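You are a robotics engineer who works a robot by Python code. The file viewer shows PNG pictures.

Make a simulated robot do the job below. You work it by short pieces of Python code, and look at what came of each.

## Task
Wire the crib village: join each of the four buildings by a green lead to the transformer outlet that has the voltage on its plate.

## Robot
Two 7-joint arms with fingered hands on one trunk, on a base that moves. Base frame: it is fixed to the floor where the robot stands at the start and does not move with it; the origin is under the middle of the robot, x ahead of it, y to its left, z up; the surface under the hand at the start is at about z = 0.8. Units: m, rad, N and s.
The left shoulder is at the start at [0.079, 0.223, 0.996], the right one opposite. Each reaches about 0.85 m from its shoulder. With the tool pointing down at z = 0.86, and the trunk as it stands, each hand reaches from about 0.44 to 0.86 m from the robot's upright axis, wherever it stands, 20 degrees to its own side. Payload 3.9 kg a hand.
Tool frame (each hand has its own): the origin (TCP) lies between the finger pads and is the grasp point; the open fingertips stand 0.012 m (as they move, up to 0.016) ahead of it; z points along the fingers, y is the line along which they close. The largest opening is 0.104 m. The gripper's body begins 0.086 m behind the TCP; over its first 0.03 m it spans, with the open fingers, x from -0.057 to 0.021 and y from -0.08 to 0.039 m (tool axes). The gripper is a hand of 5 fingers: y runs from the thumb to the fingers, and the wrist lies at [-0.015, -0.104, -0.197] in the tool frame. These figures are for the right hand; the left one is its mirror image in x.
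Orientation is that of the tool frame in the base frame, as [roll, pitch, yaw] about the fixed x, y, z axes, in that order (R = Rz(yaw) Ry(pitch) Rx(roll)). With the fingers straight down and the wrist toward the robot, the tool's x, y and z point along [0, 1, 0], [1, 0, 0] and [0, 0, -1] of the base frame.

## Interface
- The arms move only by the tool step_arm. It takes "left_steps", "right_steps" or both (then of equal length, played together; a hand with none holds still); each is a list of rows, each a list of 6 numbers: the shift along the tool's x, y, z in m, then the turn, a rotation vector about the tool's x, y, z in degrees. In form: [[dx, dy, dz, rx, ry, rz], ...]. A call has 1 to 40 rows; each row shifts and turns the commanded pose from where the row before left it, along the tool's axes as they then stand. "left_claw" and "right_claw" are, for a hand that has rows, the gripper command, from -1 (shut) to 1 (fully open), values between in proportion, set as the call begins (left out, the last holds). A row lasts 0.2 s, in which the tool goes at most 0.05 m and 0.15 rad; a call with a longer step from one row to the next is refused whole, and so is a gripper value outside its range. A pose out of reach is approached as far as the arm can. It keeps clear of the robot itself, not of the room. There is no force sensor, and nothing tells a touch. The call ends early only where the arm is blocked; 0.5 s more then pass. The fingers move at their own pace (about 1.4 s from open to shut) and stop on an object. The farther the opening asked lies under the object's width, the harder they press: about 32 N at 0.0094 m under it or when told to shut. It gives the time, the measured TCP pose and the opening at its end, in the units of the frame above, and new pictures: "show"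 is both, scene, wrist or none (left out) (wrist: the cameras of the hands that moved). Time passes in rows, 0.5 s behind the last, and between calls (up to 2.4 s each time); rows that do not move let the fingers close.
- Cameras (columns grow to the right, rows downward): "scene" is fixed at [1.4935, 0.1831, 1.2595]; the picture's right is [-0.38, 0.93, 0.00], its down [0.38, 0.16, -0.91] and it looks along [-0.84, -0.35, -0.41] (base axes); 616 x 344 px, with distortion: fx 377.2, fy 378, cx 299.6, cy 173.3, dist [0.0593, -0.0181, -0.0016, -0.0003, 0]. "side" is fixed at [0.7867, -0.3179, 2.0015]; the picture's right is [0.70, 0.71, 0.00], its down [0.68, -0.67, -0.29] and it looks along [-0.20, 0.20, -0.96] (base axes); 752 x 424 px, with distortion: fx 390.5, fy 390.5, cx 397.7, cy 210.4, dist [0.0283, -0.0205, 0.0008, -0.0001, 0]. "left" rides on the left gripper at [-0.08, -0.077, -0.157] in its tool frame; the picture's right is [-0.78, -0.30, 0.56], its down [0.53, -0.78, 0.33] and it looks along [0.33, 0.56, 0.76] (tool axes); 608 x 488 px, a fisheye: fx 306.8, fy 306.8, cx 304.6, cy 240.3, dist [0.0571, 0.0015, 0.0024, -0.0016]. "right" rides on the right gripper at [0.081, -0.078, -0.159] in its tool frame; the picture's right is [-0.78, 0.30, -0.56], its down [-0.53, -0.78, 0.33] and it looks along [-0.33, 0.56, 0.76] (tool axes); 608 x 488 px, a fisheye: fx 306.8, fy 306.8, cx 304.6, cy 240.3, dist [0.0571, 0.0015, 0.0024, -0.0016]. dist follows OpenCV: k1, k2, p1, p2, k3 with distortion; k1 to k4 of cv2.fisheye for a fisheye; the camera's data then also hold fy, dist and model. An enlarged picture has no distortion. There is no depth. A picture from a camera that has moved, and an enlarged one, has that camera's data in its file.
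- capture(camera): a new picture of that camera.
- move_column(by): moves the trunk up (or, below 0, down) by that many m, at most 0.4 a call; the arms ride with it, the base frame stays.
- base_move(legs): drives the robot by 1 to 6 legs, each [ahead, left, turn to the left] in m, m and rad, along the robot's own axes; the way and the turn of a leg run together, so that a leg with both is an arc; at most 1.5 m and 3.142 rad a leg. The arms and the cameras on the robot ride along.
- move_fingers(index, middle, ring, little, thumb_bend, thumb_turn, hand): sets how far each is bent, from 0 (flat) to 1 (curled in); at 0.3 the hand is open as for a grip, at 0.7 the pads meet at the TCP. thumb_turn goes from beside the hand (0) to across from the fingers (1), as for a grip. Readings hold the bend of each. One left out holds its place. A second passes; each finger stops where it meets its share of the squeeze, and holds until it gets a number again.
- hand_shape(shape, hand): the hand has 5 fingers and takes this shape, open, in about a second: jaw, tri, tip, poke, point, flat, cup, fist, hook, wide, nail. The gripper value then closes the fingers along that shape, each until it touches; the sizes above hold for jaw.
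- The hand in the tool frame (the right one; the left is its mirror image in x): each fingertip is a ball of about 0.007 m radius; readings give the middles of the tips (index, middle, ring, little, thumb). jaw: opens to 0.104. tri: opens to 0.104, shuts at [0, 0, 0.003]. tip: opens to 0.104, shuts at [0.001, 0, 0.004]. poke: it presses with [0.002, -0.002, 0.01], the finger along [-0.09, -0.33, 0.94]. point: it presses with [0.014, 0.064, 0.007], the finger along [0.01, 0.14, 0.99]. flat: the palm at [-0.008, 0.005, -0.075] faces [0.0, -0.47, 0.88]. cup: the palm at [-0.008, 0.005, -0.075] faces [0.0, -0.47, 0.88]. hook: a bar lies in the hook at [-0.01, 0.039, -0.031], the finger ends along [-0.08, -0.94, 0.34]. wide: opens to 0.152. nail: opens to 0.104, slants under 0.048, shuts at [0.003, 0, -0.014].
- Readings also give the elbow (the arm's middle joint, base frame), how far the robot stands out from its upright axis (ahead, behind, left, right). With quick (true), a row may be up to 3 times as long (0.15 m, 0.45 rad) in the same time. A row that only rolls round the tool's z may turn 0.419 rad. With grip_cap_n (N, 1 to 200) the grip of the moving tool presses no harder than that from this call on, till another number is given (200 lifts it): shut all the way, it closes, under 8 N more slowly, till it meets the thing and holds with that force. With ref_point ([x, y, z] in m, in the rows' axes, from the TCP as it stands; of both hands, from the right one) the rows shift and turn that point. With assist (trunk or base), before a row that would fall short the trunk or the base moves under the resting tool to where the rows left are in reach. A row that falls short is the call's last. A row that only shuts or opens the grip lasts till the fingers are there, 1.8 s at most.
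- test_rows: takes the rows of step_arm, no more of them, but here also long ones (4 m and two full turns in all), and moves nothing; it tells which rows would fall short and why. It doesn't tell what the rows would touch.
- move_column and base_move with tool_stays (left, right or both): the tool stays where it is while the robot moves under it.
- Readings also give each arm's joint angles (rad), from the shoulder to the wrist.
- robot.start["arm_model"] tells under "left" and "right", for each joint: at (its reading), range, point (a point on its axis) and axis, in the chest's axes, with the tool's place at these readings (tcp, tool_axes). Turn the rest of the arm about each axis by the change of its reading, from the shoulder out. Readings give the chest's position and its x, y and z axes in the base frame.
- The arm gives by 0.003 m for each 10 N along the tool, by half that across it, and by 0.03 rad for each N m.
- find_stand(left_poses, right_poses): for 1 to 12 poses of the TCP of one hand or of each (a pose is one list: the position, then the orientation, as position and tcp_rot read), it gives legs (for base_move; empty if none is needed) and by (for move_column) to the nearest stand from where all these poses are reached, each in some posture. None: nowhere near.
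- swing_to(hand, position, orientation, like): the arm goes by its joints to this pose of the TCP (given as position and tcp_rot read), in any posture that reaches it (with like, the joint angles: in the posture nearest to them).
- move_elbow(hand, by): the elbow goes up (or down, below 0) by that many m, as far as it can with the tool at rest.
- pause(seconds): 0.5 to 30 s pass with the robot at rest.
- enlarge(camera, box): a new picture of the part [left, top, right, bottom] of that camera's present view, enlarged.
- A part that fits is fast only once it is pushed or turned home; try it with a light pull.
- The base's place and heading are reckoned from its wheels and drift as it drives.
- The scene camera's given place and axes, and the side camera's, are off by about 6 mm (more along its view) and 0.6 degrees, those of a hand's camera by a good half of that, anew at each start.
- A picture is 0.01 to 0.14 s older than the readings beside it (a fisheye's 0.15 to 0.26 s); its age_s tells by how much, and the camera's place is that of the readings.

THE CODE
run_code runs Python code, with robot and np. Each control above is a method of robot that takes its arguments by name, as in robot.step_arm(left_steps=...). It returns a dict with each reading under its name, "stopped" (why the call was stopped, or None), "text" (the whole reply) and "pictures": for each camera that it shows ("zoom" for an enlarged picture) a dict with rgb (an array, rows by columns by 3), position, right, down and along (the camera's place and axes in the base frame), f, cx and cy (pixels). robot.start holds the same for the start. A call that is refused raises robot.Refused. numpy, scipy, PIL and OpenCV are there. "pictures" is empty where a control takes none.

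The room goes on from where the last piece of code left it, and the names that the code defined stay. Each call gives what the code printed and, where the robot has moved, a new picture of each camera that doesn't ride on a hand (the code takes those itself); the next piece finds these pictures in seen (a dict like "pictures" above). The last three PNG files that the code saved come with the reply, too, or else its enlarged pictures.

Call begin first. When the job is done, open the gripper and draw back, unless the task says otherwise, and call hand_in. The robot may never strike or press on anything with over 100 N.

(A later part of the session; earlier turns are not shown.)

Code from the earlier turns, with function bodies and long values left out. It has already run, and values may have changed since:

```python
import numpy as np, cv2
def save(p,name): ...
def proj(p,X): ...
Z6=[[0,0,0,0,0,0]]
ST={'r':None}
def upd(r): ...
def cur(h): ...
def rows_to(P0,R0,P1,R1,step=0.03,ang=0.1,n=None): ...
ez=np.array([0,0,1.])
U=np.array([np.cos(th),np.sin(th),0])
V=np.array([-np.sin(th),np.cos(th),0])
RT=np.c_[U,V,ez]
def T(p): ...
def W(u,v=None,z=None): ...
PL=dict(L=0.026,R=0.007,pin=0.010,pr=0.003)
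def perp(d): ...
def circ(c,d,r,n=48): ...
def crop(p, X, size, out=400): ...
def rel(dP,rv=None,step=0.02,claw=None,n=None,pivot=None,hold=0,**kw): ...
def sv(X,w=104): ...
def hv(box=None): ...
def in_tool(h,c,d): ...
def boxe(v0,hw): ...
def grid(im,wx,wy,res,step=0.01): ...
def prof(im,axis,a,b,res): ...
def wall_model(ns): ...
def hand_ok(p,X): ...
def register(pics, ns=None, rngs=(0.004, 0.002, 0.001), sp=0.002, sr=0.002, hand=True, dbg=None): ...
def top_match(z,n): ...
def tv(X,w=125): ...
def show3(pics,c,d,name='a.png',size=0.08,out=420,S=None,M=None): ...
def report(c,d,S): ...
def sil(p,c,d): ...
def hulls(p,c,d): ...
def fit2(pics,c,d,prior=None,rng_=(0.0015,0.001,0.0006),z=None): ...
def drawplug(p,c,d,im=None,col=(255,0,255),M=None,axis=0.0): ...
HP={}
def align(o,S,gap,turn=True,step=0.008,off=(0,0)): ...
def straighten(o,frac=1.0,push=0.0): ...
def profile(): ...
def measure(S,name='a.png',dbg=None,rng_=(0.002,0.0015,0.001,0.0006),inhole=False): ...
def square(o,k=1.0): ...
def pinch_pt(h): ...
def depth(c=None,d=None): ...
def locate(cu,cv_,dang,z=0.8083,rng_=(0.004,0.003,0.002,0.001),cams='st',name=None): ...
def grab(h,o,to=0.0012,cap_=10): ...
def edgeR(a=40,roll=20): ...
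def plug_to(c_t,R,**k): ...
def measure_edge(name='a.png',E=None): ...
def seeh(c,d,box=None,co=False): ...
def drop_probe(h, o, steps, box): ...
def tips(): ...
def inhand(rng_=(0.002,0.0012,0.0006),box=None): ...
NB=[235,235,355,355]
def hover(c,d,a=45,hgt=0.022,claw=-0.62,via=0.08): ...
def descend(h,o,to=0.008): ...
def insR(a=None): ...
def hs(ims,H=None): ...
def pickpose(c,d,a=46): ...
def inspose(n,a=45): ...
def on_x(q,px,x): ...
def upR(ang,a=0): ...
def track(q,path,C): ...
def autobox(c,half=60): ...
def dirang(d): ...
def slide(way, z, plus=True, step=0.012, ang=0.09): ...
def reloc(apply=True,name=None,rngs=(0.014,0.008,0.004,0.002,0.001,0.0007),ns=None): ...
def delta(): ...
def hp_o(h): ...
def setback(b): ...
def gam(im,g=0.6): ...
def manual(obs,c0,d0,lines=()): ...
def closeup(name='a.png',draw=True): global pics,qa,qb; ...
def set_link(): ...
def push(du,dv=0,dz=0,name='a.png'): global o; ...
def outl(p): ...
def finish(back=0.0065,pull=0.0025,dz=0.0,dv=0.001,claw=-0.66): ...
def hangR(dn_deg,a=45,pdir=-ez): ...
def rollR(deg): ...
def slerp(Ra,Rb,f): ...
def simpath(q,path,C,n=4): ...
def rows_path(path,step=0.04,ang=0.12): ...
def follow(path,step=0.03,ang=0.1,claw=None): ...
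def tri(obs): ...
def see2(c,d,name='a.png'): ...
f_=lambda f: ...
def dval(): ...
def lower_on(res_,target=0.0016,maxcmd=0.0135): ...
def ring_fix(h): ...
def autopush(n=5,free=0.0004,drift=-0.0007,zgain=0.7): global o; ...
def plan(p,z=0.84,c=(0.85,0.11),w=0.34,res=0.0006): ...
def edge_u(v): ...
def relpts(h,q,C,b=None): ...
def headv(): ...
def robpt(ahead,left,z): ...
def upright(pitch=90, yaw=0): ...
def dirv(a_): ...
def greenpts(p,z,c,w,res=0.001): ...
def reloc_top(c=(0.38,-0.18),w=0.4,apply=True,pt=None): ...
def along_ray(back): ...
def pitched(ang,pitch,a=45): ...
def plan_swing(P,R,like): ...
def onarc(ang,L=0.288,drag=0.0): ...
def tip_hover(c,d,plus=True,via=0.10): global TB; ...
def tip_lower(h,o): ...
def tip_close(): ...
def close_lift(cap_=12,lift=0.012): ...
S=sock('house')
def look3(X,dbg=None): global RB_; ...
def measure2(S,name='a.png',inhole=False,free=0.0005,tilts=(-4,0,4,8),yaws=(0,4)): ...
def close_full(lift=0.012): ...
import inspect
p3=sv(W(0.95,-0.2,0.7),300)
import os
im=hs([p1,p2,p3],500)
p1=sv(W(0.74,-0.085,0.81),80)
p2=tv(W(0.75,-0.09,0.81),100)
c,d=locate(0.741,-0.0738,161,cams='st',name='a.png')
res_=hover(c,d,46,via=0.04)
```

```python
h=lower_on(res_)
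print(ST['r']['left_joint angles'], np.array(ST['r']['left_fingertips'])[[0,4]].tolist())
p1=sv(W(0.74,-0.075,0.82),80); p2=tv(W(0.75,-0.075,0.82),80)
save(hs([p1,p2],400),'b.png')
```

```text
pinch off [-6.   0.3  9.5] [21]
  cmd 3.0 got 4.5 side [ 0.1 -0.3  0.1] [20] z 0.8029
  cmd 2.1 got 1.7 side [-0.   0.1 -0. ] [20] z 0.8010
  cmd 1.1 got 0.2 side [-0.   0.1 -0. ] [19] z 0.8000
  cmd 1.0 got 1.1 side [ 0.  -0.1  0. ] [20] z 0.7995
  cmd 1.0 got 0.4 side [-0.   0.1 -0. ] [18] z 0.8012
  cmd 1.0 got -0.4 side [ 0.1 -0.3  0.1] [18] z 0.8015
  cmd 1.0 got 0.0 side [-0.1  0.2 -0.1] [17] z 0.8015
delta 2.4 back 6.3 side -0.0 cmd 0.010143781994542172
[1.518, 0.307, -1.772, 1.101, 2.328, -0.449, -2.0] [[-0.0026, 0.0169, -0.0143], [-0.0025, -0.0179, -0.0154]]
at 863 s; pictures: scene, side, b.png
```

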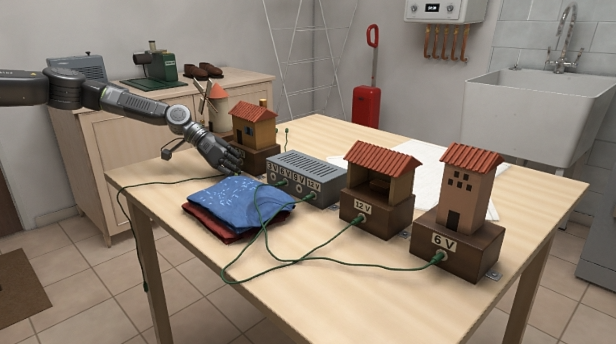

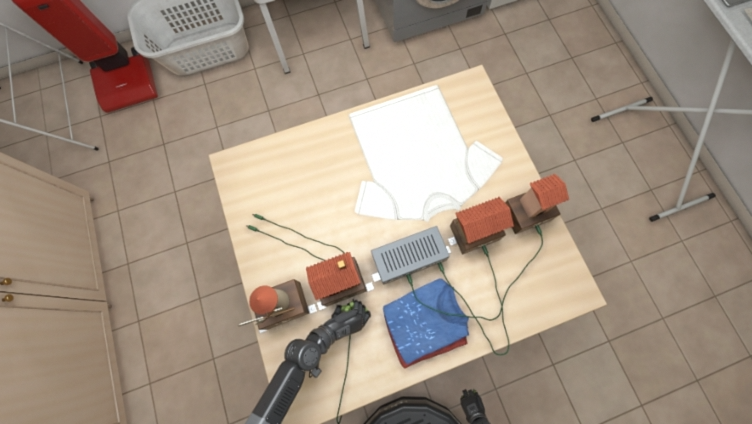

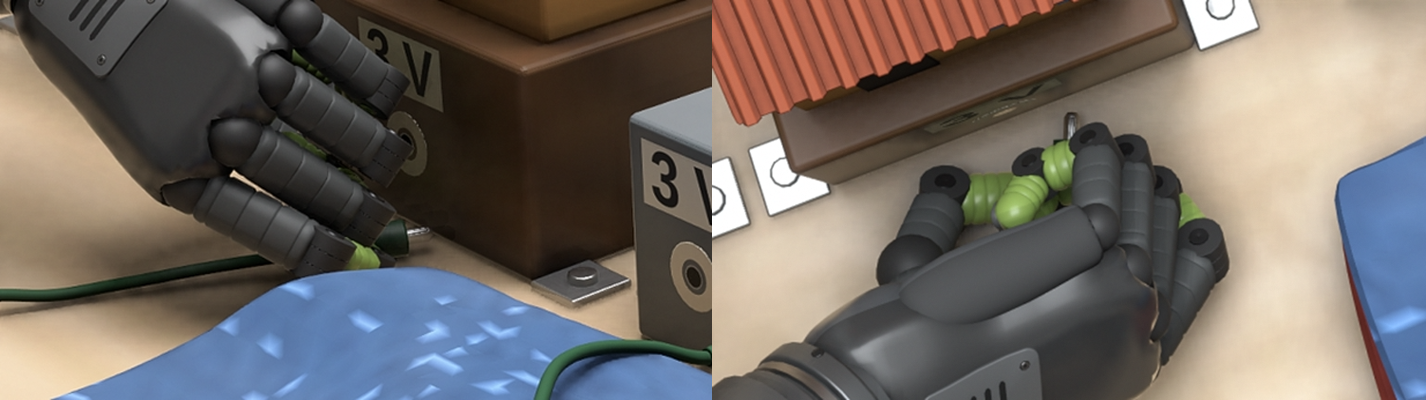

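```python
h,o=close_full(lift=0.010)
print(T(o['c']),dirang(o['d']))
q=dict(h); save(drawplug(q,o['c'],o['d']),'a.png')
```

```text
closed 0.0073 [[-0.0034, 0.0108, -0.0142], [-0.0017, -0.0105, -0.0143]]
in hand [ 1.4 -0.2 -5. ] [0.711 0.009 0.703] a 45 delta 3.8 sep 23.5 [19] w 0.0058
delta 3.8 back 8.6 side -0.1
[ 0.7365 -0.0738  0.8105] 157.87376091956006
at 866 s; pictures: scene, side, a.png
```

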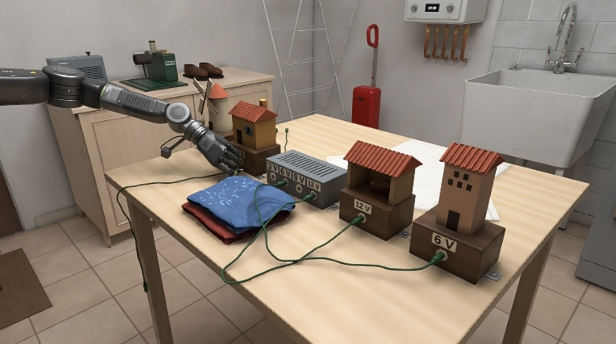

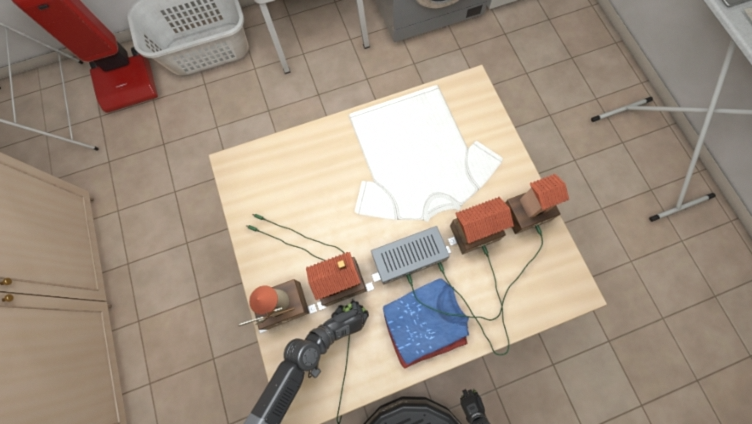

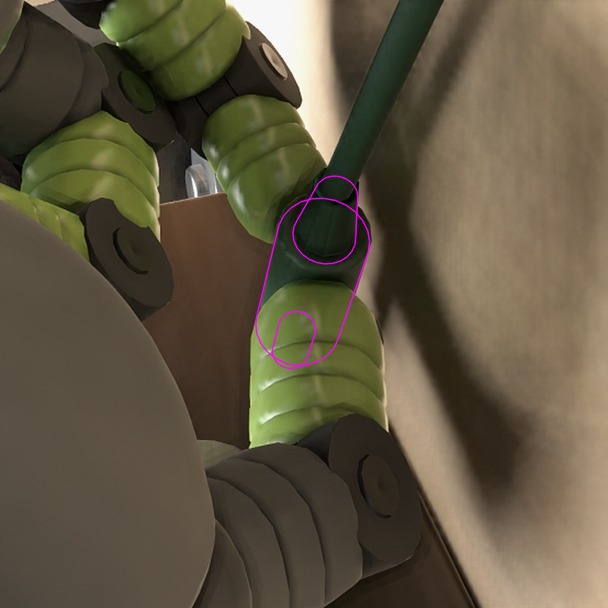

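```python
print(np.array(ST['r']['left_fingertips']).tolist(), ST['r']['left_grip_width'], T(cur('left')[0]))
print({k:v for k,v in ST['r'].items() if 'left' in k and k not in('left_fingertips',)})
p1=sv(W(0.74,-0.075,0.82),50); p2=tv(W(0.74,-0.075,0.82),50)
save(hs([p1,p2],400),'b.png')
for j,m in enumerate(robot.start['arm_model']['left']['joints'] if 'joints' in robot.start['arm_model']['left'] else []): print(j,m['range'])
```

```text
[[-0.0023, 0.0114, -0.0128], [0.0087, -0.002, -0.0604], [0.0246, -0.0037, -0.066], [0.0372, -0.0042, -0.0712], [-0.0018, -0.012, -0.0148]] 0.0058 [ 0.7343 -0.0732  0.8055]
{'left_position': [0.6189, -0.3877, 0.8055], 'left_tcp_rot': [-3.138, -0.802, 2.376], 'left_grip_width': 0.0058, 'left_shape': 'nail', 'left_bend': [0.74, 1.0, 1.0, 1.0, 0.5, 1.0], 'left_joint angles': [1.534, 0.314, -1.777, 1.115, 2.32, -0.45, -1.977], 'left_elbow': [0.7664, -0.8172, 1.0417], "left joints allow a turn about the tool's z of": [3.142, -3.665], 'trunk travel left (down, up)': [-0.214, 0.177]}
at 866 s; pictures: b.png
```

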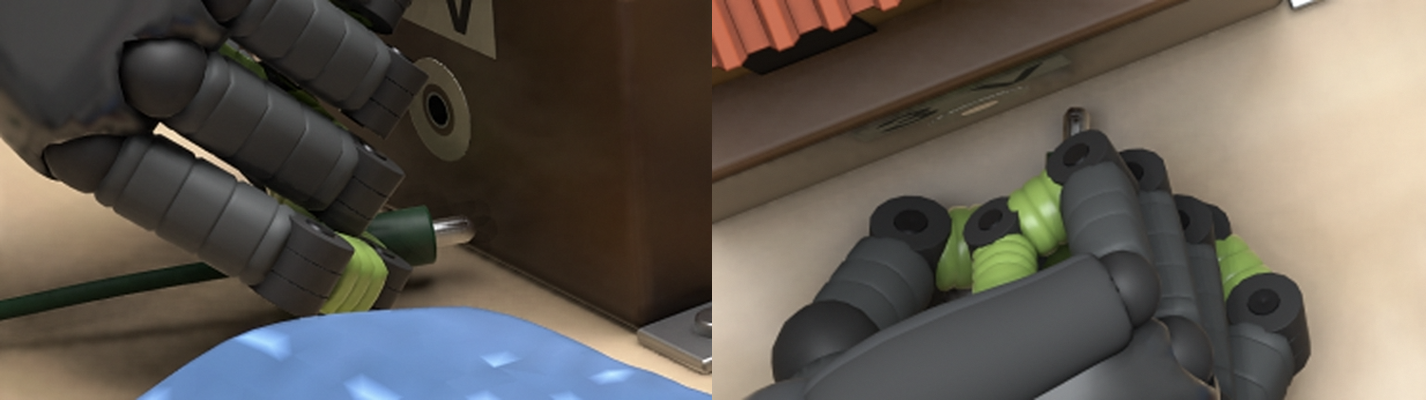

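```python
src=open('util.py').read()
import re
r=plug_to(S+U*0.029,insR(44.5),step=0.01)
o=measure2(S)
```

```text
left at [ 0.6185 -0.4002  0.8258] err [-0.2115  0.5557  0.7587] ang [ 0.51 -0.12 -0.01] w 0.0053 q [1.955, 0.127, -2.463, 1.377, 2.56, 0.138, -1.395]
reg shift [1.  1.4 0.9] rot [-0.08  0.02 -0.09] n [261, 0] inl 261 med 0.30
 n [17, 3, 3] med 0.10 cam [ 0.3  0.4 -0.2] in tool [-1.6 -1.1 -8.1] [0.685 0.04  0.727] w 0.0053 tcp [739.2 -82.1 827.7]
tip rel socket (u,v,z) mm [9.08 2.63 0.8 ]  yaw -2.4 pitch -2.1
delta 2.6 back 5.5 side 0.3
at 867 s; pictures: scene, side, a.png
```

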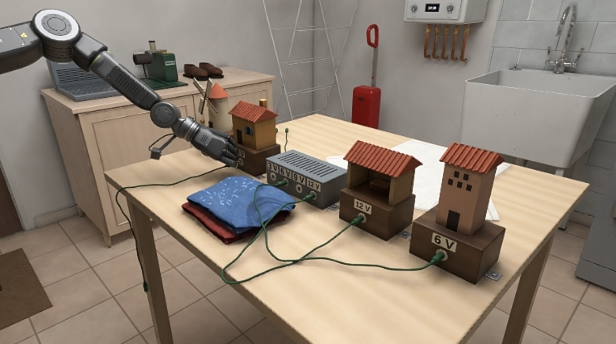

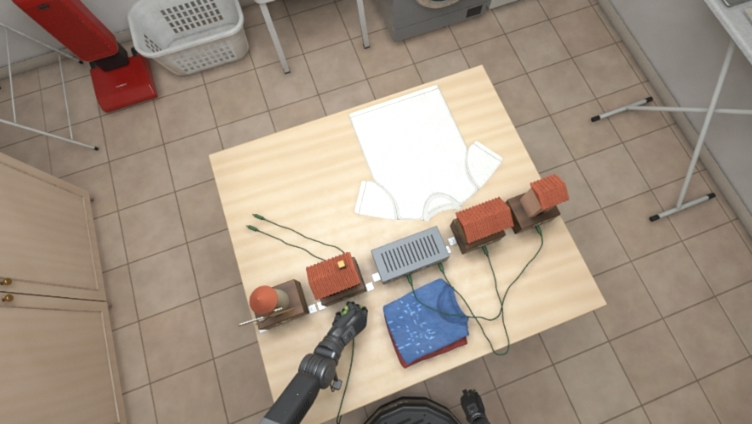

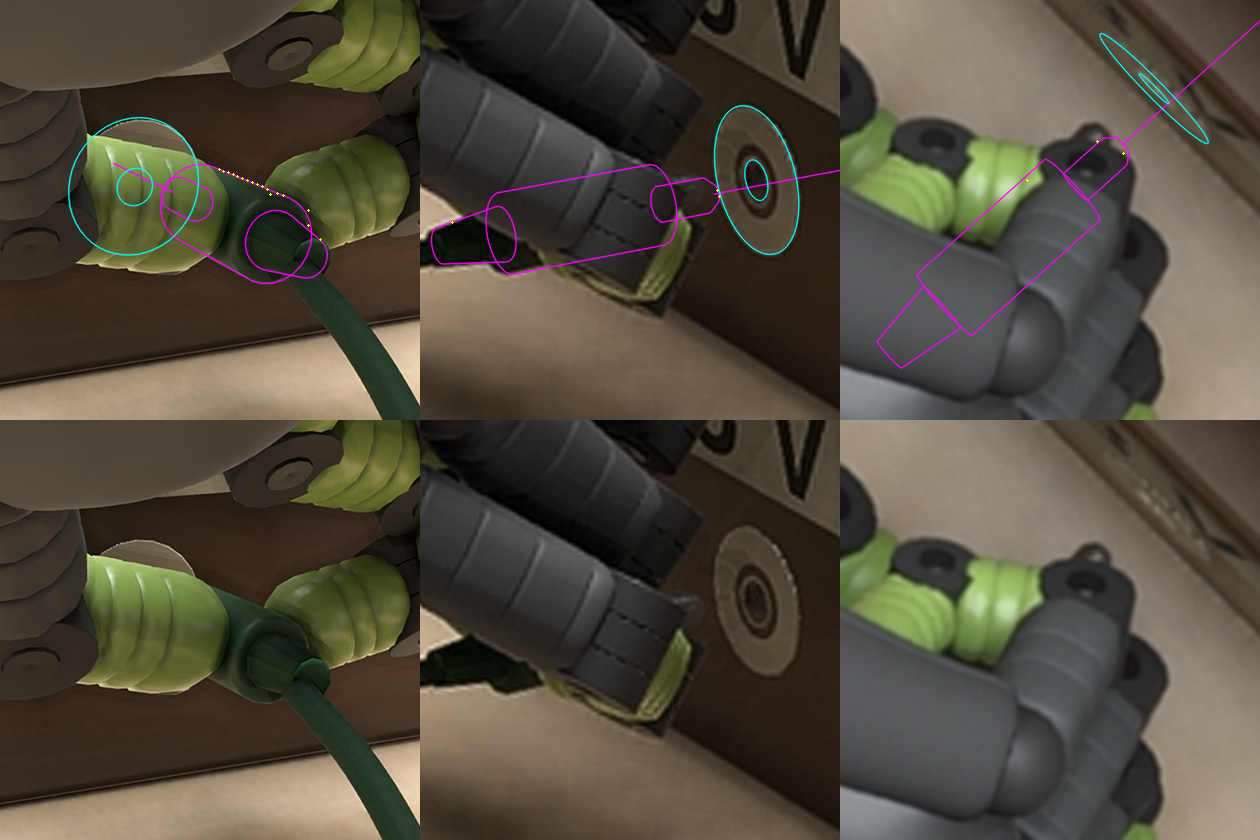

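```python
print(PL)
pics=HP['pics']; tip=o['c']+o['d']*0.022
qs_=[crop(pics[1],tip,0.03,600),crop(pics[2],tip,0.03,600)]
save(np.hstack([gam(q['rgb'],0.6) for q in qs_]),'a.png')
qh=crop(pics[0],o['c']-o['d']*0.008,0.035,700); qh2=dict(qh); qh2['rgb']=gam(qh['rgb'],0.6)
save(np.hstack([qh2['rgb'],drawplug(qh2,o['c'],o['d'])]),'b.png')
```

```text
{'L': 0.026, 'R': 0.0059, 'pin': 0.009, 'pr': 0.0026}
at 867 s; pictures: a.png, b.png
```

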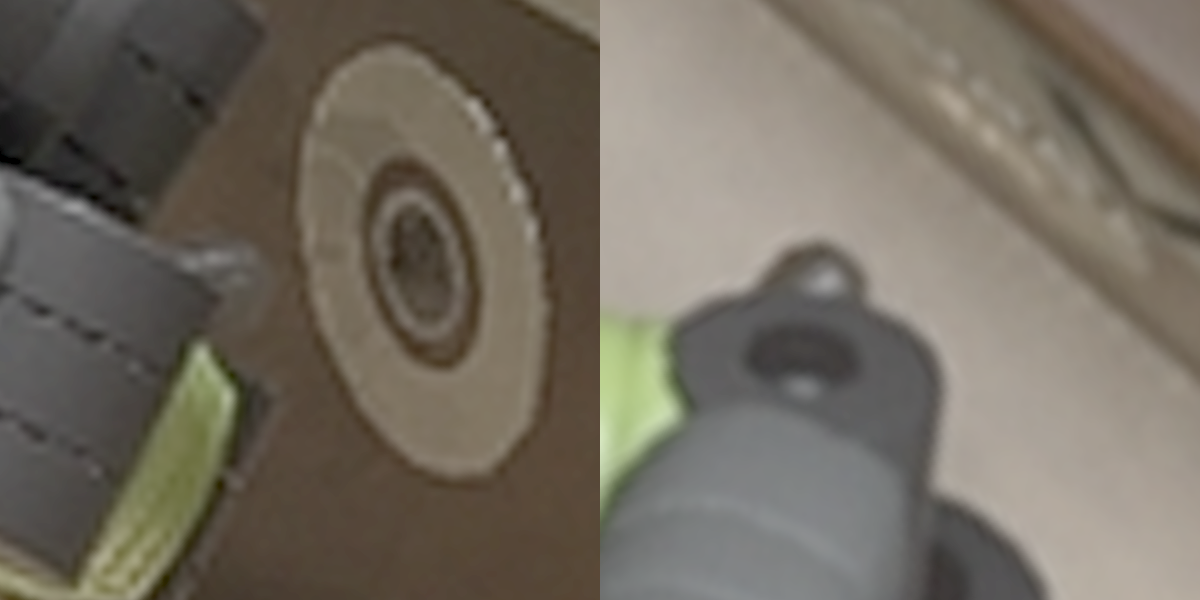

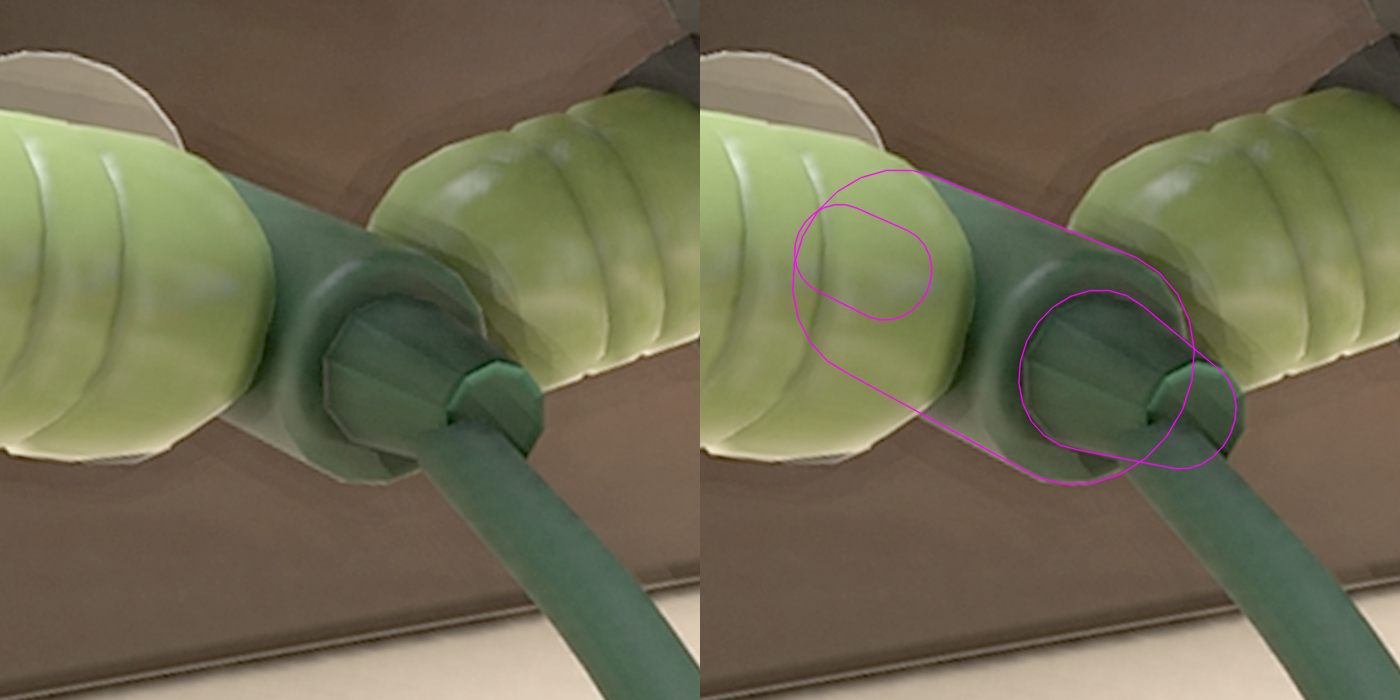

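```python
X=tri([(qs_[0],(258,278)),(qs_[1],(238,258))]); print(((X-S)@RT*1000).round(1))
for q in qs_: print(proj(q,S))
pics=look3(S+U*0.02); HP['pics']=pics
qs_=[crop(pics[1],X,0.03,600),crop(pics[2],X,0.03,600)]
ims=[]
for q in qs_:
    im=gam(q['rgb'],0.6)
    for r_ in (0.003,0.011): cv2.polylines(im,[np.round(proj(q,circ(S,U,r_))*8).astype(np.int32)],True,(0,255,255),1,cv2.LINE_AA,3)
    cv2.drawMarker(im,(300,300),(255,0,255),cv2.MARKER_CROSS,12,1); ims.append(im)
save(np.hstack(ims),'a.png')
qh=crop(pics[0],o['c']-o['d']*0.008,0.035,700); qh['rgb']=gam(qh['rgb'],0.6)
save(qh['rgb'],'b.png'); print(ST['r']['left_grip_width'],T(pics[0]['tool'][0]))
```

```text
tri [ 0.7244 -0.086   0.8316] [array([-3.5,  0.1]), array([ 3.3, -1. ])]
[ 9.4 -1.   0.8]
[421.1685 258.7506]
[380.3103 132.6977]
reg shift [1.  1.4 0.9] rot [-0.08  0.02 -0.09] n [258, 0] inl 258 med 0.31
0.0053 [ 0.739  -0.0825  0.828 ]
at 867 s; pictures: a.png, b.png
```

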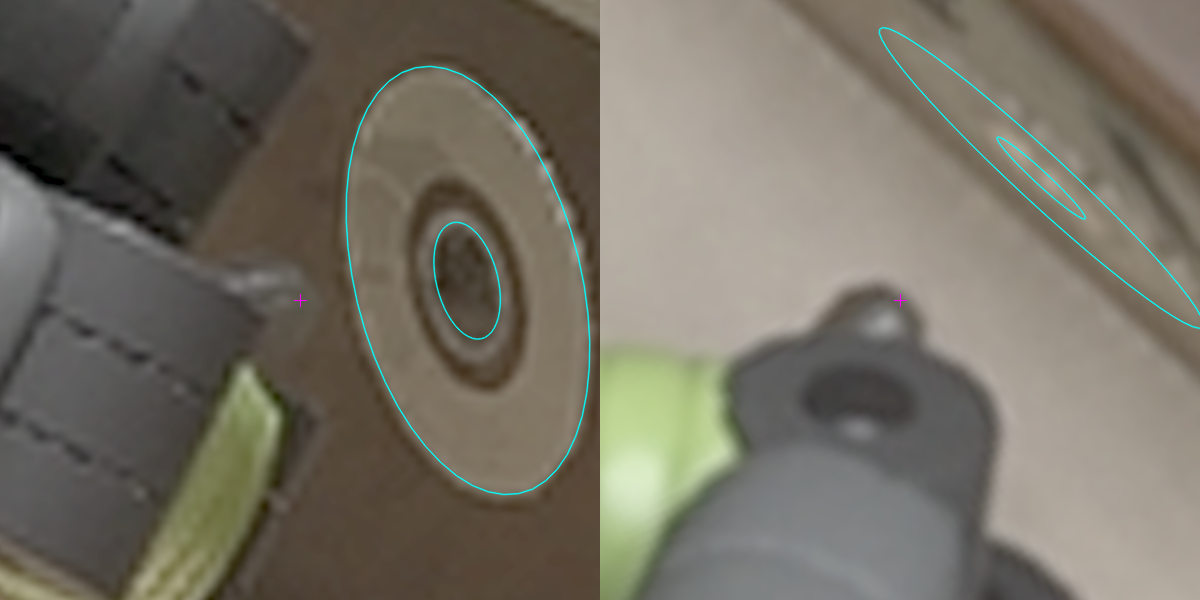

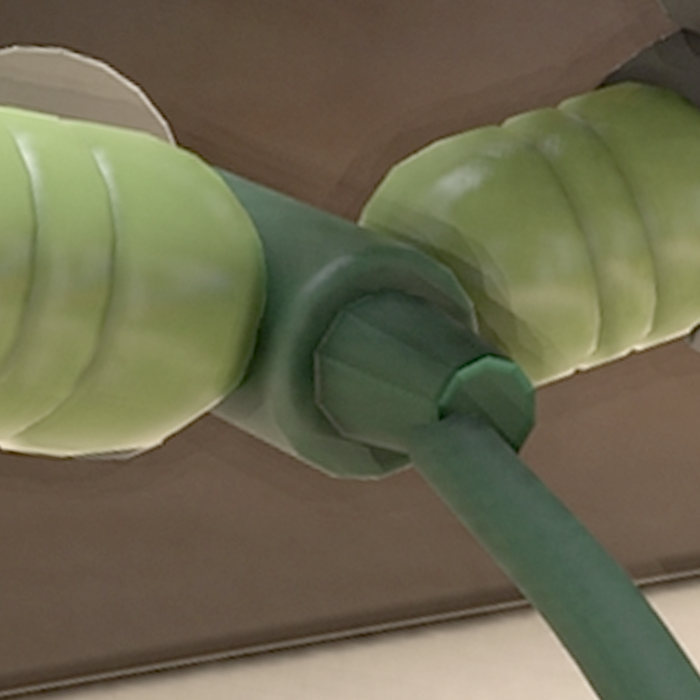

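```python
c1,d1=manual([(qs_[0],0.022,(300,303),4),(qs_[1],0.022,(298,299),4),(qh,-0.0235,(488,403),8),(qh,-0.013,(385,362),6)],o['c'],o['d'])
report(c1,d1,S); HP['c'],HP['d']=in_tool(pics[0],c1,d1); print(HP['c'],HP['d'],delta())
def tipview(Xg,name='a.png',hand=True):
    global pics,qs_,qh
    pics=look3(S+U*0.02); HP['pics']=pics; Pt,Rt=pics[0]['tool']; c_,d_=Pt+Rt@HP['c'],Rt@HP['d']; report(c_,d_,S)
    qs_=[crop(pics[1],Xg,0.03,500),crop(pics[2],Xg,0.03,500)]; qh=crop(pics[0],c_-d_*0.008,0.04,500); ims=[]
    for q in qs_+[qh]:
        q['rgb']=gam(q['rgb'],0.6); im=drawplug(q,c_,d_) if q is qh else q['rgb'].copy()
        for r_ in (0.003,0.011): cv2.polylines(im,[np.round(proj(q,circ(S,U,r_))*8).astype(np.int32)],True,(0,255,255),1,cv2.LINE_AA,3)
        if q is not qh: cv2.drawMarker(im,tuple(np.round(proj(q,c_+d_*0.022)).astype(int).tolist()),(255,0,255),cv2.MARKER_CROSS,12,1)
        ims.append(im)
    save(np.hstack(ims),name); print('w',ST['r']['left_grip_width'],'tcp',(T(Pt)*1000).round(1),np.array(ST['r']['left_fingertips'])[[0,4]].tolist(),delta())
rel(-U*0.0074+V*0.001-ez*0.0008,step=0.004,hold=1)
tipview(S+U*0.002)
```

```text
res [-0.2 -0.   0.3  0.1  0.8 -0.1 -0.8  0.1 -0.1 -0.4  0.1]
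tip rel socket (u,v,z) mm [ 9.39 -1.01  0.57]  yaw 2.2 pitch -3.4
[-0.0019 -0.0027 -0.0086] [ 0.6694 -0.0399  0.7418] delta 2.5 back 5.1 side 1.9
reg shift [0.9 0.6 0. ] rot [-0.06 -0.01 -0.06] n [259, 0] inl 259 med 0.29
tip rel socket (u,v,z) mm [ 3.01 -0.62 -2.05]  yaw 2.0 pitch -3.4
w 0.0061 tcp [732.6 -82.1 825.3] [[-0.0025, 0.0097, -0.0133], [-0.0033, -0.0118, -0.0149]] delta 3.0 back 4.8 side 1.6
at 868 s; pictures: scene, side, a.png
```

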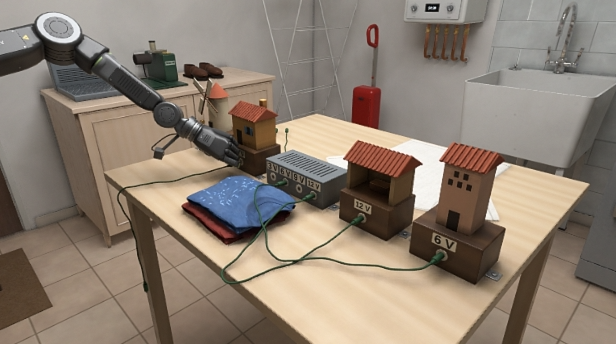

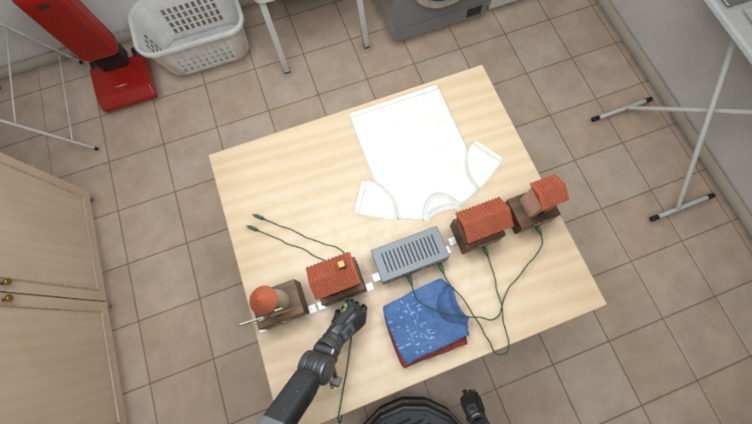

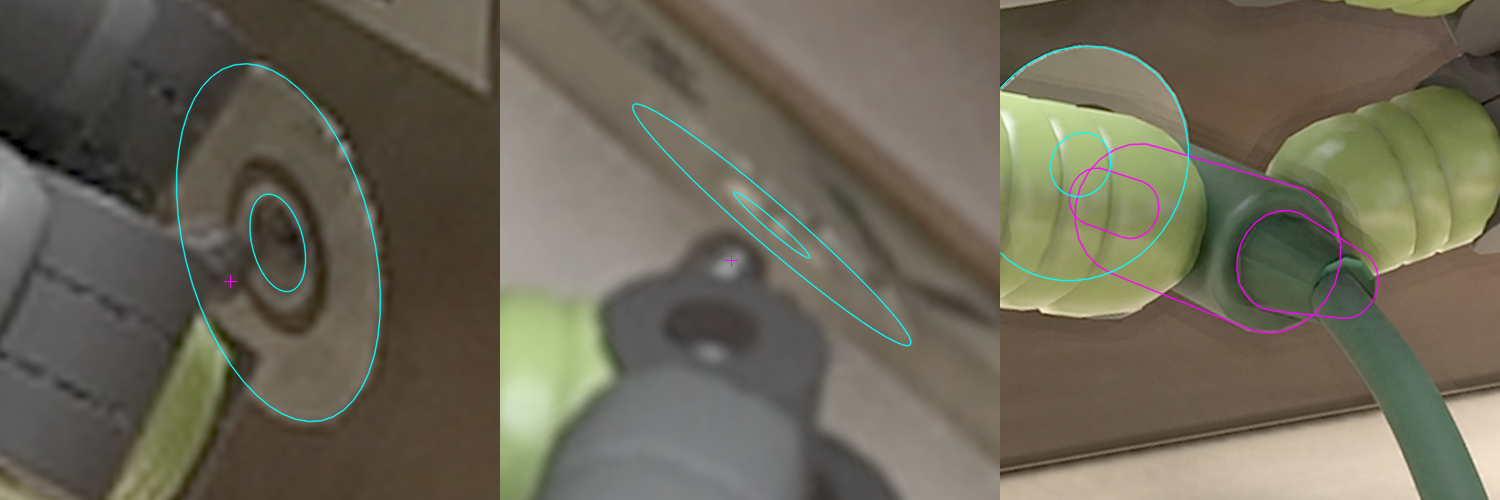

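```python
X=tri([(qs_[0],(243,263)),(qs_[1],(245,246))]); print(((X-S)@RT*1000).round(1))
Pt,Rt=pics[0]['tool']; c_,d_=Pt+Rt@HP['c'],Rt@HP['d']
c1,d1=manual([(qs_[0],0.022,(243,263),4),(qs_[1],0.022,(245,246),4),(qh,-0.0235,(345,292),6),(qh,-0.013,(276,262),5)],c_,d_)
report(c1,d1,S); print(in_tool(pics[0],c1,d1))
q=crop(pics[1],S+U*0.002,0.018,600); q['rgb']=np.clip((q['rgb'].astype(float)-15)*3.2,0,255).astype(np.uint8)
q2=crop(pics[2],S+U*0.002,0.018,600); q2['rgb']=gam(q2['rgb'],0.7)
save(np.vstack([np.hstack([q['rgb'],q2['rgb']]),np.hstack([drawplug(q,c1,d1),drawplug(q2,c1,d1)])]),'a.png')
```

```text
tri [ 0.717  -0.0855  0.8298] [array([ 1.9, -0.1]), array([-1.8,  0.6])]
[ 2.  -0.5 -1. ]
res [ 0.5 -0.  -0.5  0.2  0.1 -0.  -0.1  0.  -0.2  0.1  0. ]
tip rel socket (u,v,z) mm [ 2.   -0.5  -1.05]  yaw 1.9 pitch -1.1
(array([-0.0011, -0.0026, -0.008 ]), array([ 0.6982, -0.037 ,  0.7149]))
at 868 s; pictures: a.png
```

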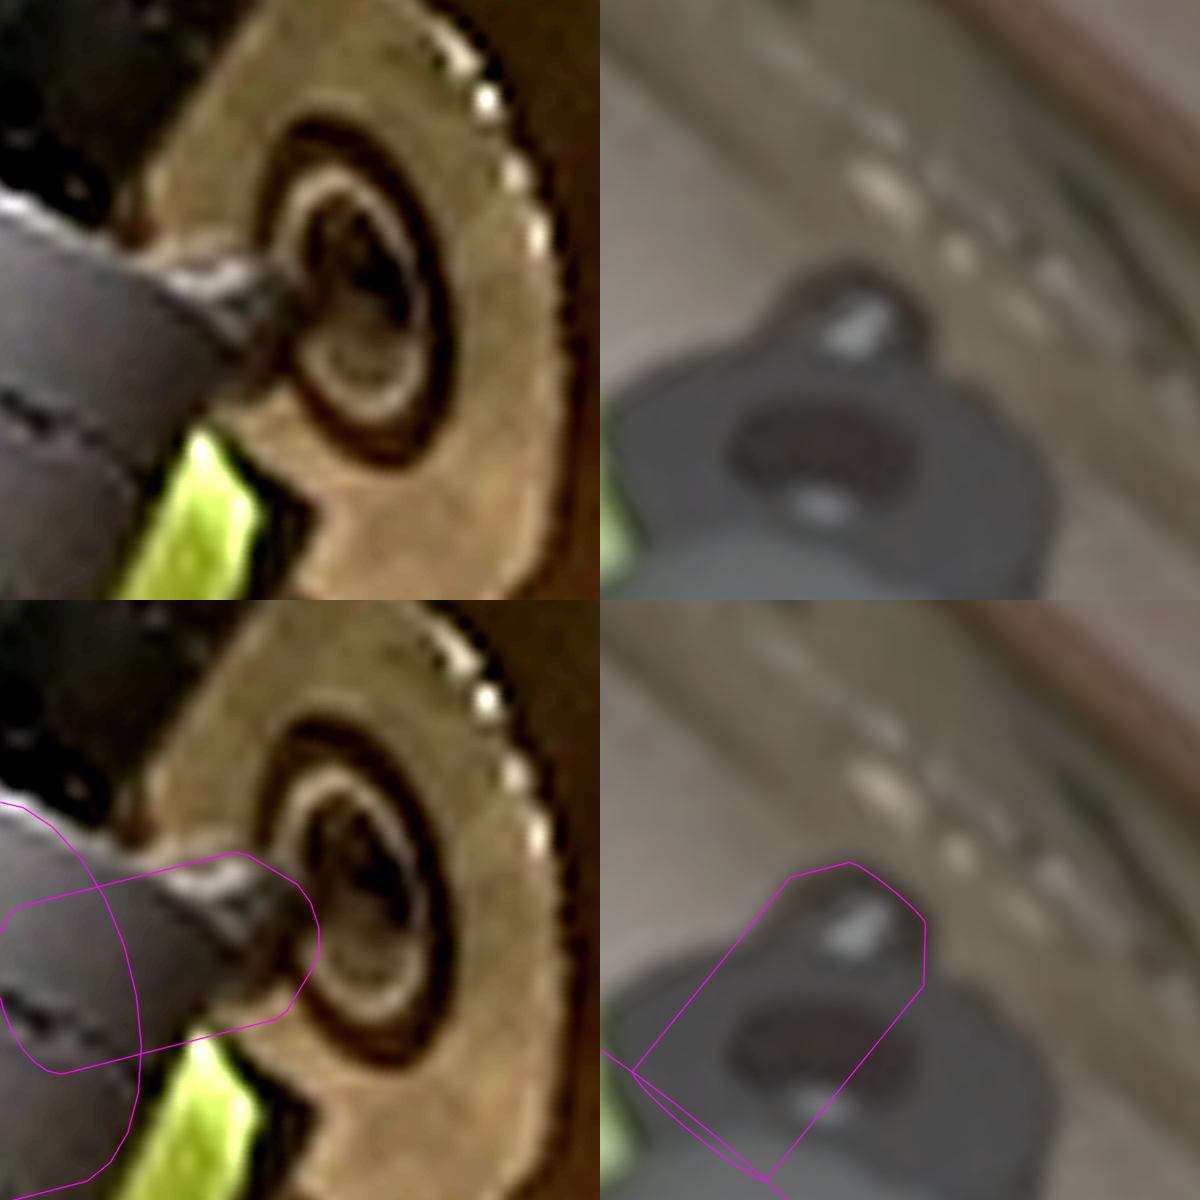

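```python
HP['c'],HP['d']=in_tool(pics[0],c1,d1)
P0,R0=cur('left'); rows=rows_to(P0,R0,P0-U*0.001+V*0.0005+ez*0.0008,R0,0.002,0.08)
rows+=rows_to(P0,R0,P0-U*0.003,R0,0.001,0.08)+Z6
r=upd(robot.step_arm(left_steps=rows))
tipview(S+U*0.002)
```

```text
reg shift [ 0.8  0.2 -0.8] rot [ 0.02 -0.03 -0.03] n [277, 0] inl 273 med 0.30
tip rel socket (u,v,z) mm [-2.29  0.49 -0.89]  yaw 1.9 pitch -1.2
w 0.0052 tcp [728.3 -81.1 825.5] [[-0.0026, 0.0088, -0.0122], [-0.0033, -0.0118, -0.0149]] delta 2.6 back 5.3 side 1.1
at 870 s; pictures: scene, side, a.png
```

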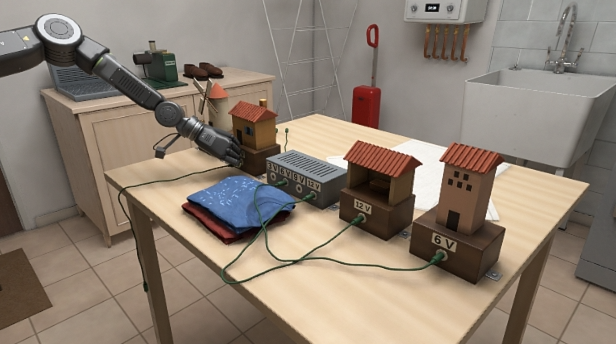

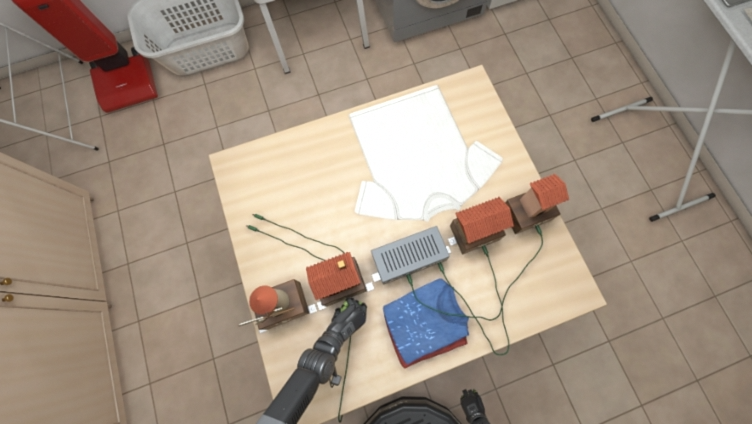

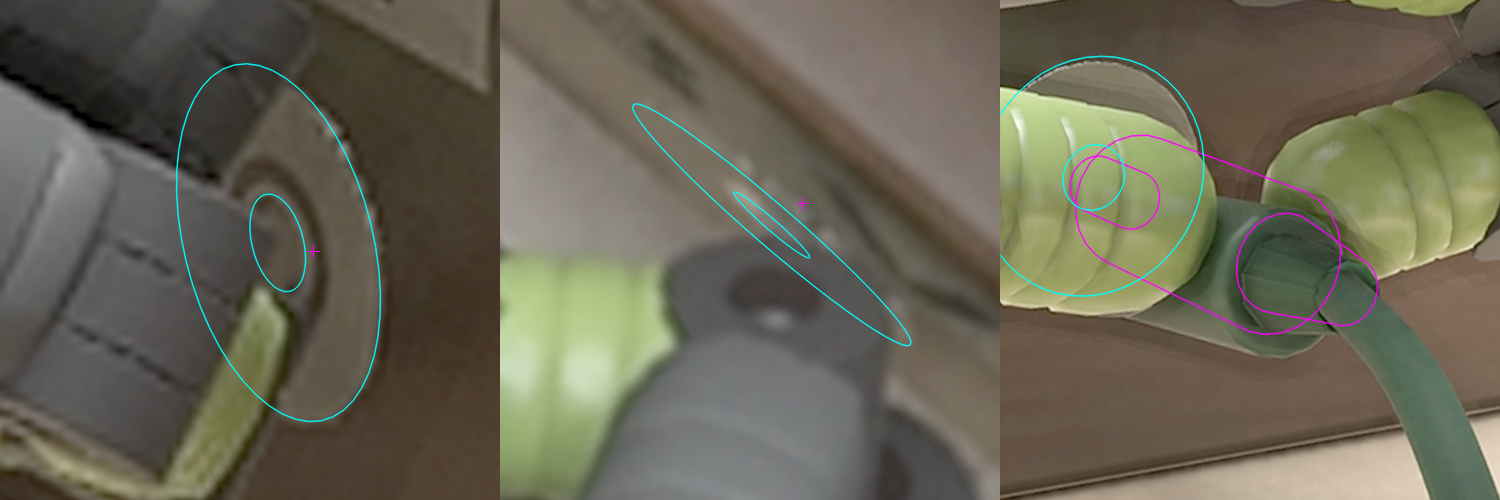

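```python
HP0=dict(HP)
o=measure2(S,tilts=(-8,-12,-16,-20),yaws=(0,))
q=crop(HP['pics'][1],S+U*0.012-ez*0.004,0.06,700); q['rgb']=gam(q['rgb'],0.55)
qh=crop(HP['pics'][0],S+U*0.012-ez*0.004,0.05,700); qh['rgb']=gam(qh['rgb'],0.6)
save(np.hstack([q['rgb'],qh['rgb']]),'b.png')
```

```text
reg shift [0.9 0.  0.2] rot [ 0.02 -0.   -0.07] n [268, 0] inl 268 med 0.35
 n [4, 0, 5] med 0.24 cam [-0.1 -0.1  0.1] in tool [-3.7 -2.7 -7.7] [ 0.501 -0.025  0.865] w 0.0052 tcp [728.3 -81.4 826.8]
tip rel socket (u,v,z) mm [ 0.12  0.37 -7.03]  yaw 1.1 pitch -15.5
delta 3.6 back 4.7 side 1.2
at 870 s; pictures: a.png, b.png
```

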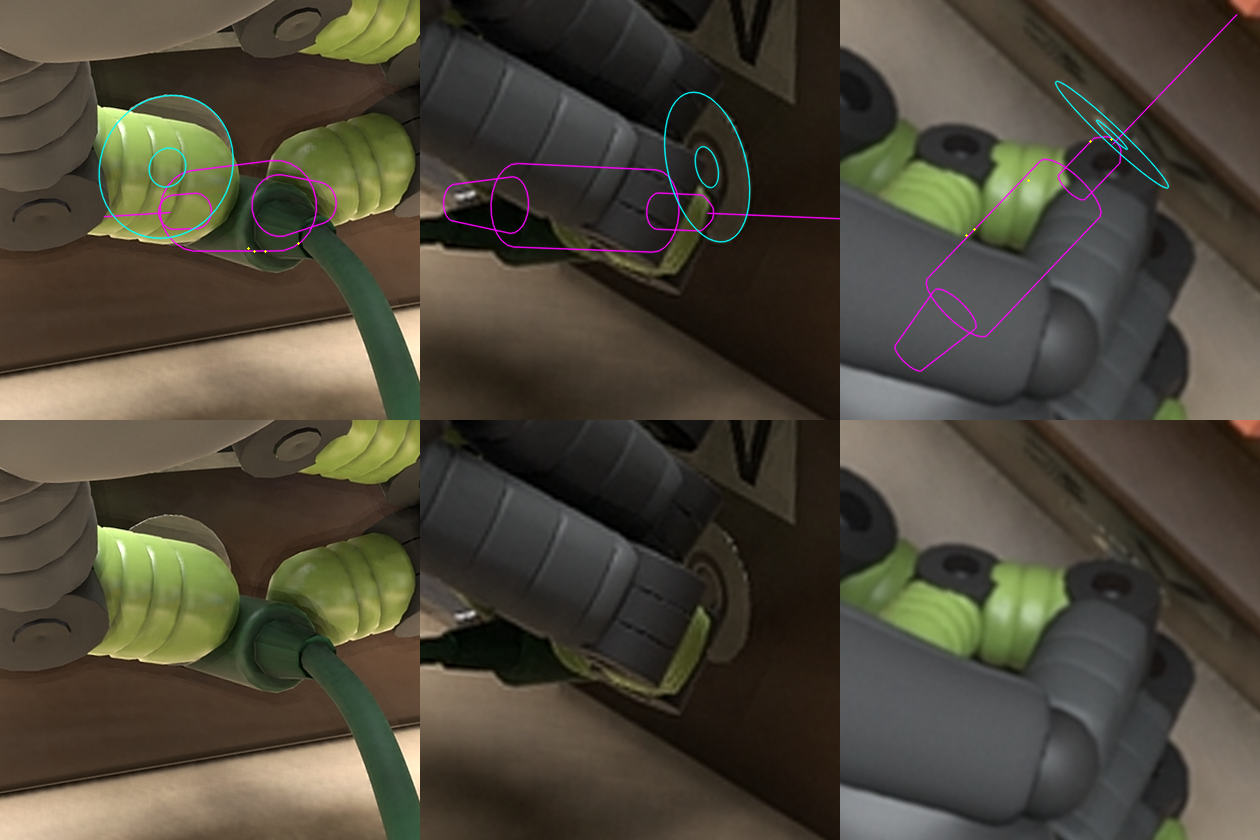

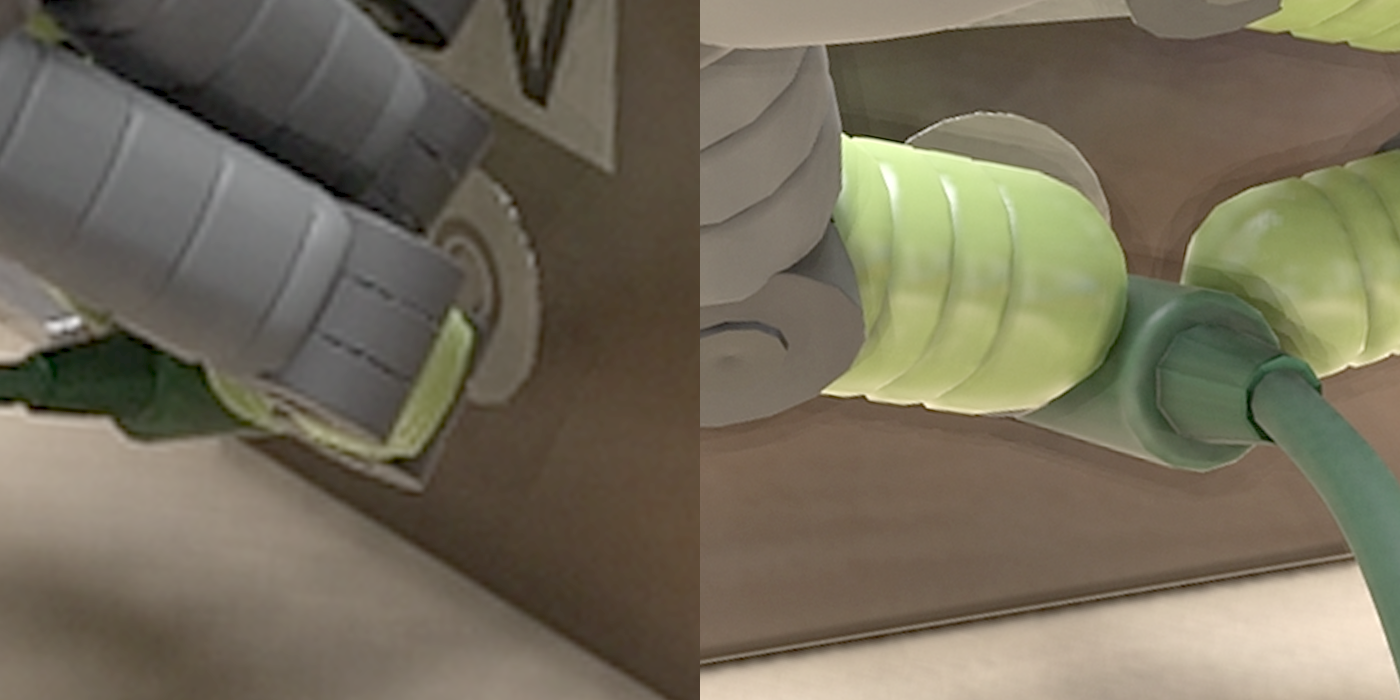

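```python
r=rel(U*0.012,step=0.006); print(r['left_grip_width'])
r=rel(-ez*0.016,step=0.008,hold=1); print(r['left_grip_width'],T(cur('left')[0]))
r=upd(robot.step_arm(left_steps=Z6,left_claw=-0.62))
r=rel(ez*0.03+U*0.03,step=0.015); r=rel(ez*0.03+U*0.03,step=0.03,hold=1)
p1=sv(W(0.74,-0.085,0.81),80); p2=tv(W(0.75,-0.09,0.81),100)
save(hs([p1,plan(p2,0.808,(0.76,-0.085),0.14,0.0003)],460),'b.png')
```

```text
0.0044
0.0044 [ 0.7395 -0.083   0.8098]
at 876 s; pictures: scene, side, b.png
```

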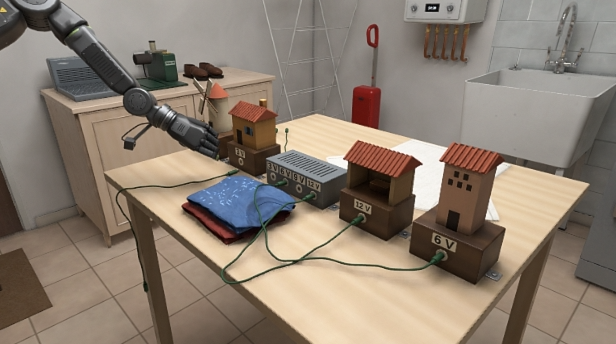

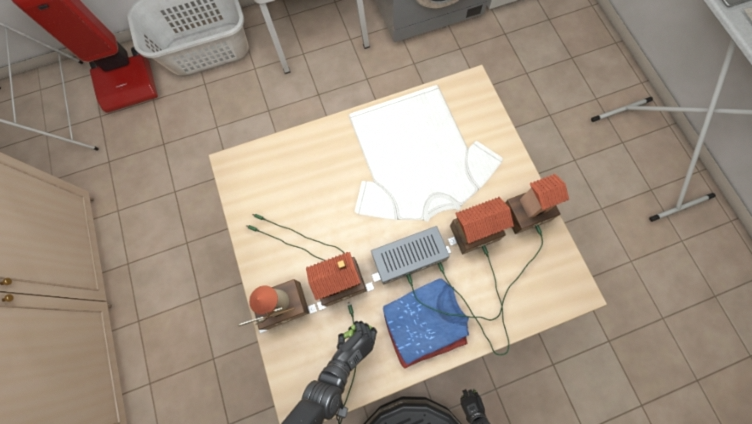

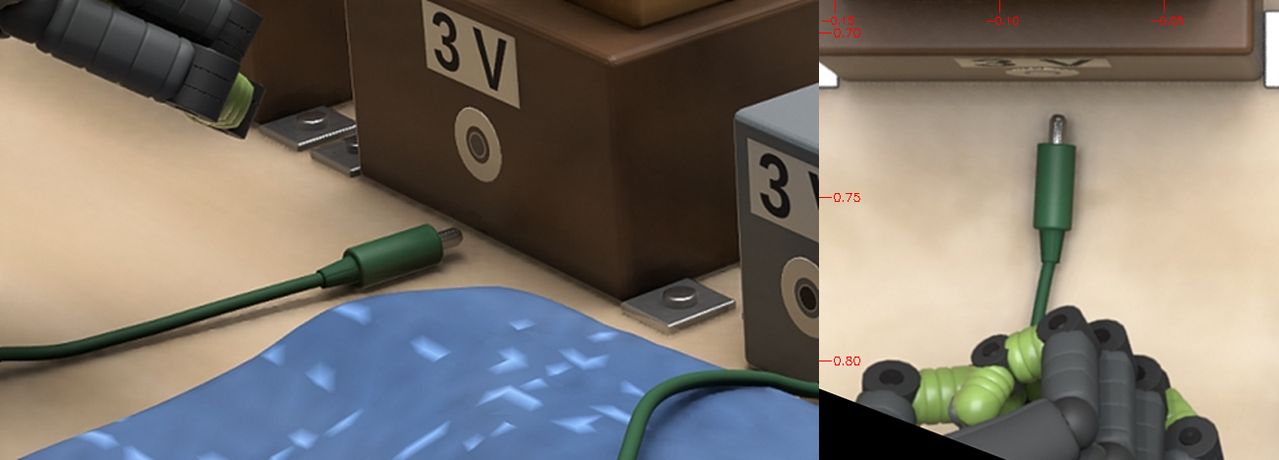

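```python
c,d=locate(0.747,-0.0832,177,cams='st'); 
res_=hover(c,d,46,via=0.04)
h=lower_on(res_)
print(np.array(ST['r']['left_fingertips'])[[0,4]].tolist())
p1=sv(W(0.745,-0.075,0.815),50); hq=hv(NB)
save(hs([gam(p1['rgb'],0.7),drawplug(hq,hq['tool'][0]+hq['tool'][1]@HP['c'],hq['tool'][1]@HP['d'])],500),'b.png')
```

```text
plug [ 0.747  -0.0834  0.8071] dir 176.9 [32, 53] med 0.28
left at [ 0.62   -0.3994  0.8399] err [-0.9279 -0.2264  0.9006] ang [-0.16 -0.1   0.17] w 0.0194 q [1.976, 0.169, -2.412, 1.401, 2.525, 0.094, -1.443]
left at [ 0.6222 -0.3996  0.8207] err [ 1.2721 -0.4264 -0.2994] ang [-0.05 -0.16  0.15] w 0.0194 q [1.934, 0.164, -2.416, 1.386, 2.506, 0.119, -1.443]
apparent shift [ 0.3 -2.1 -0.8] [22] pinch off [-6.6  2.1 22.1]
pinch off [-5.1  0.4  8.3] [20]
  cmd 3.0 got 2.8 side [-0.1  0.3 -0.1] [18] z 0.8026
  cmd 1.7 got 1.6 side [ 0.2 -0.4  0.2] [19] z 0.8010
  cmd 1.0 got 1.2 side [ 0.1 -0.1  0.1] [17] z 0.8011
delta 1.7 back 5.1 side 1.1 cmd 0.005738141919250401
[[-0.0032, 0.018, -0.0124], [-0.0036, -0.017, -0.0152]]
at 881 s; pictures: scene, side, a.png, b.png
```

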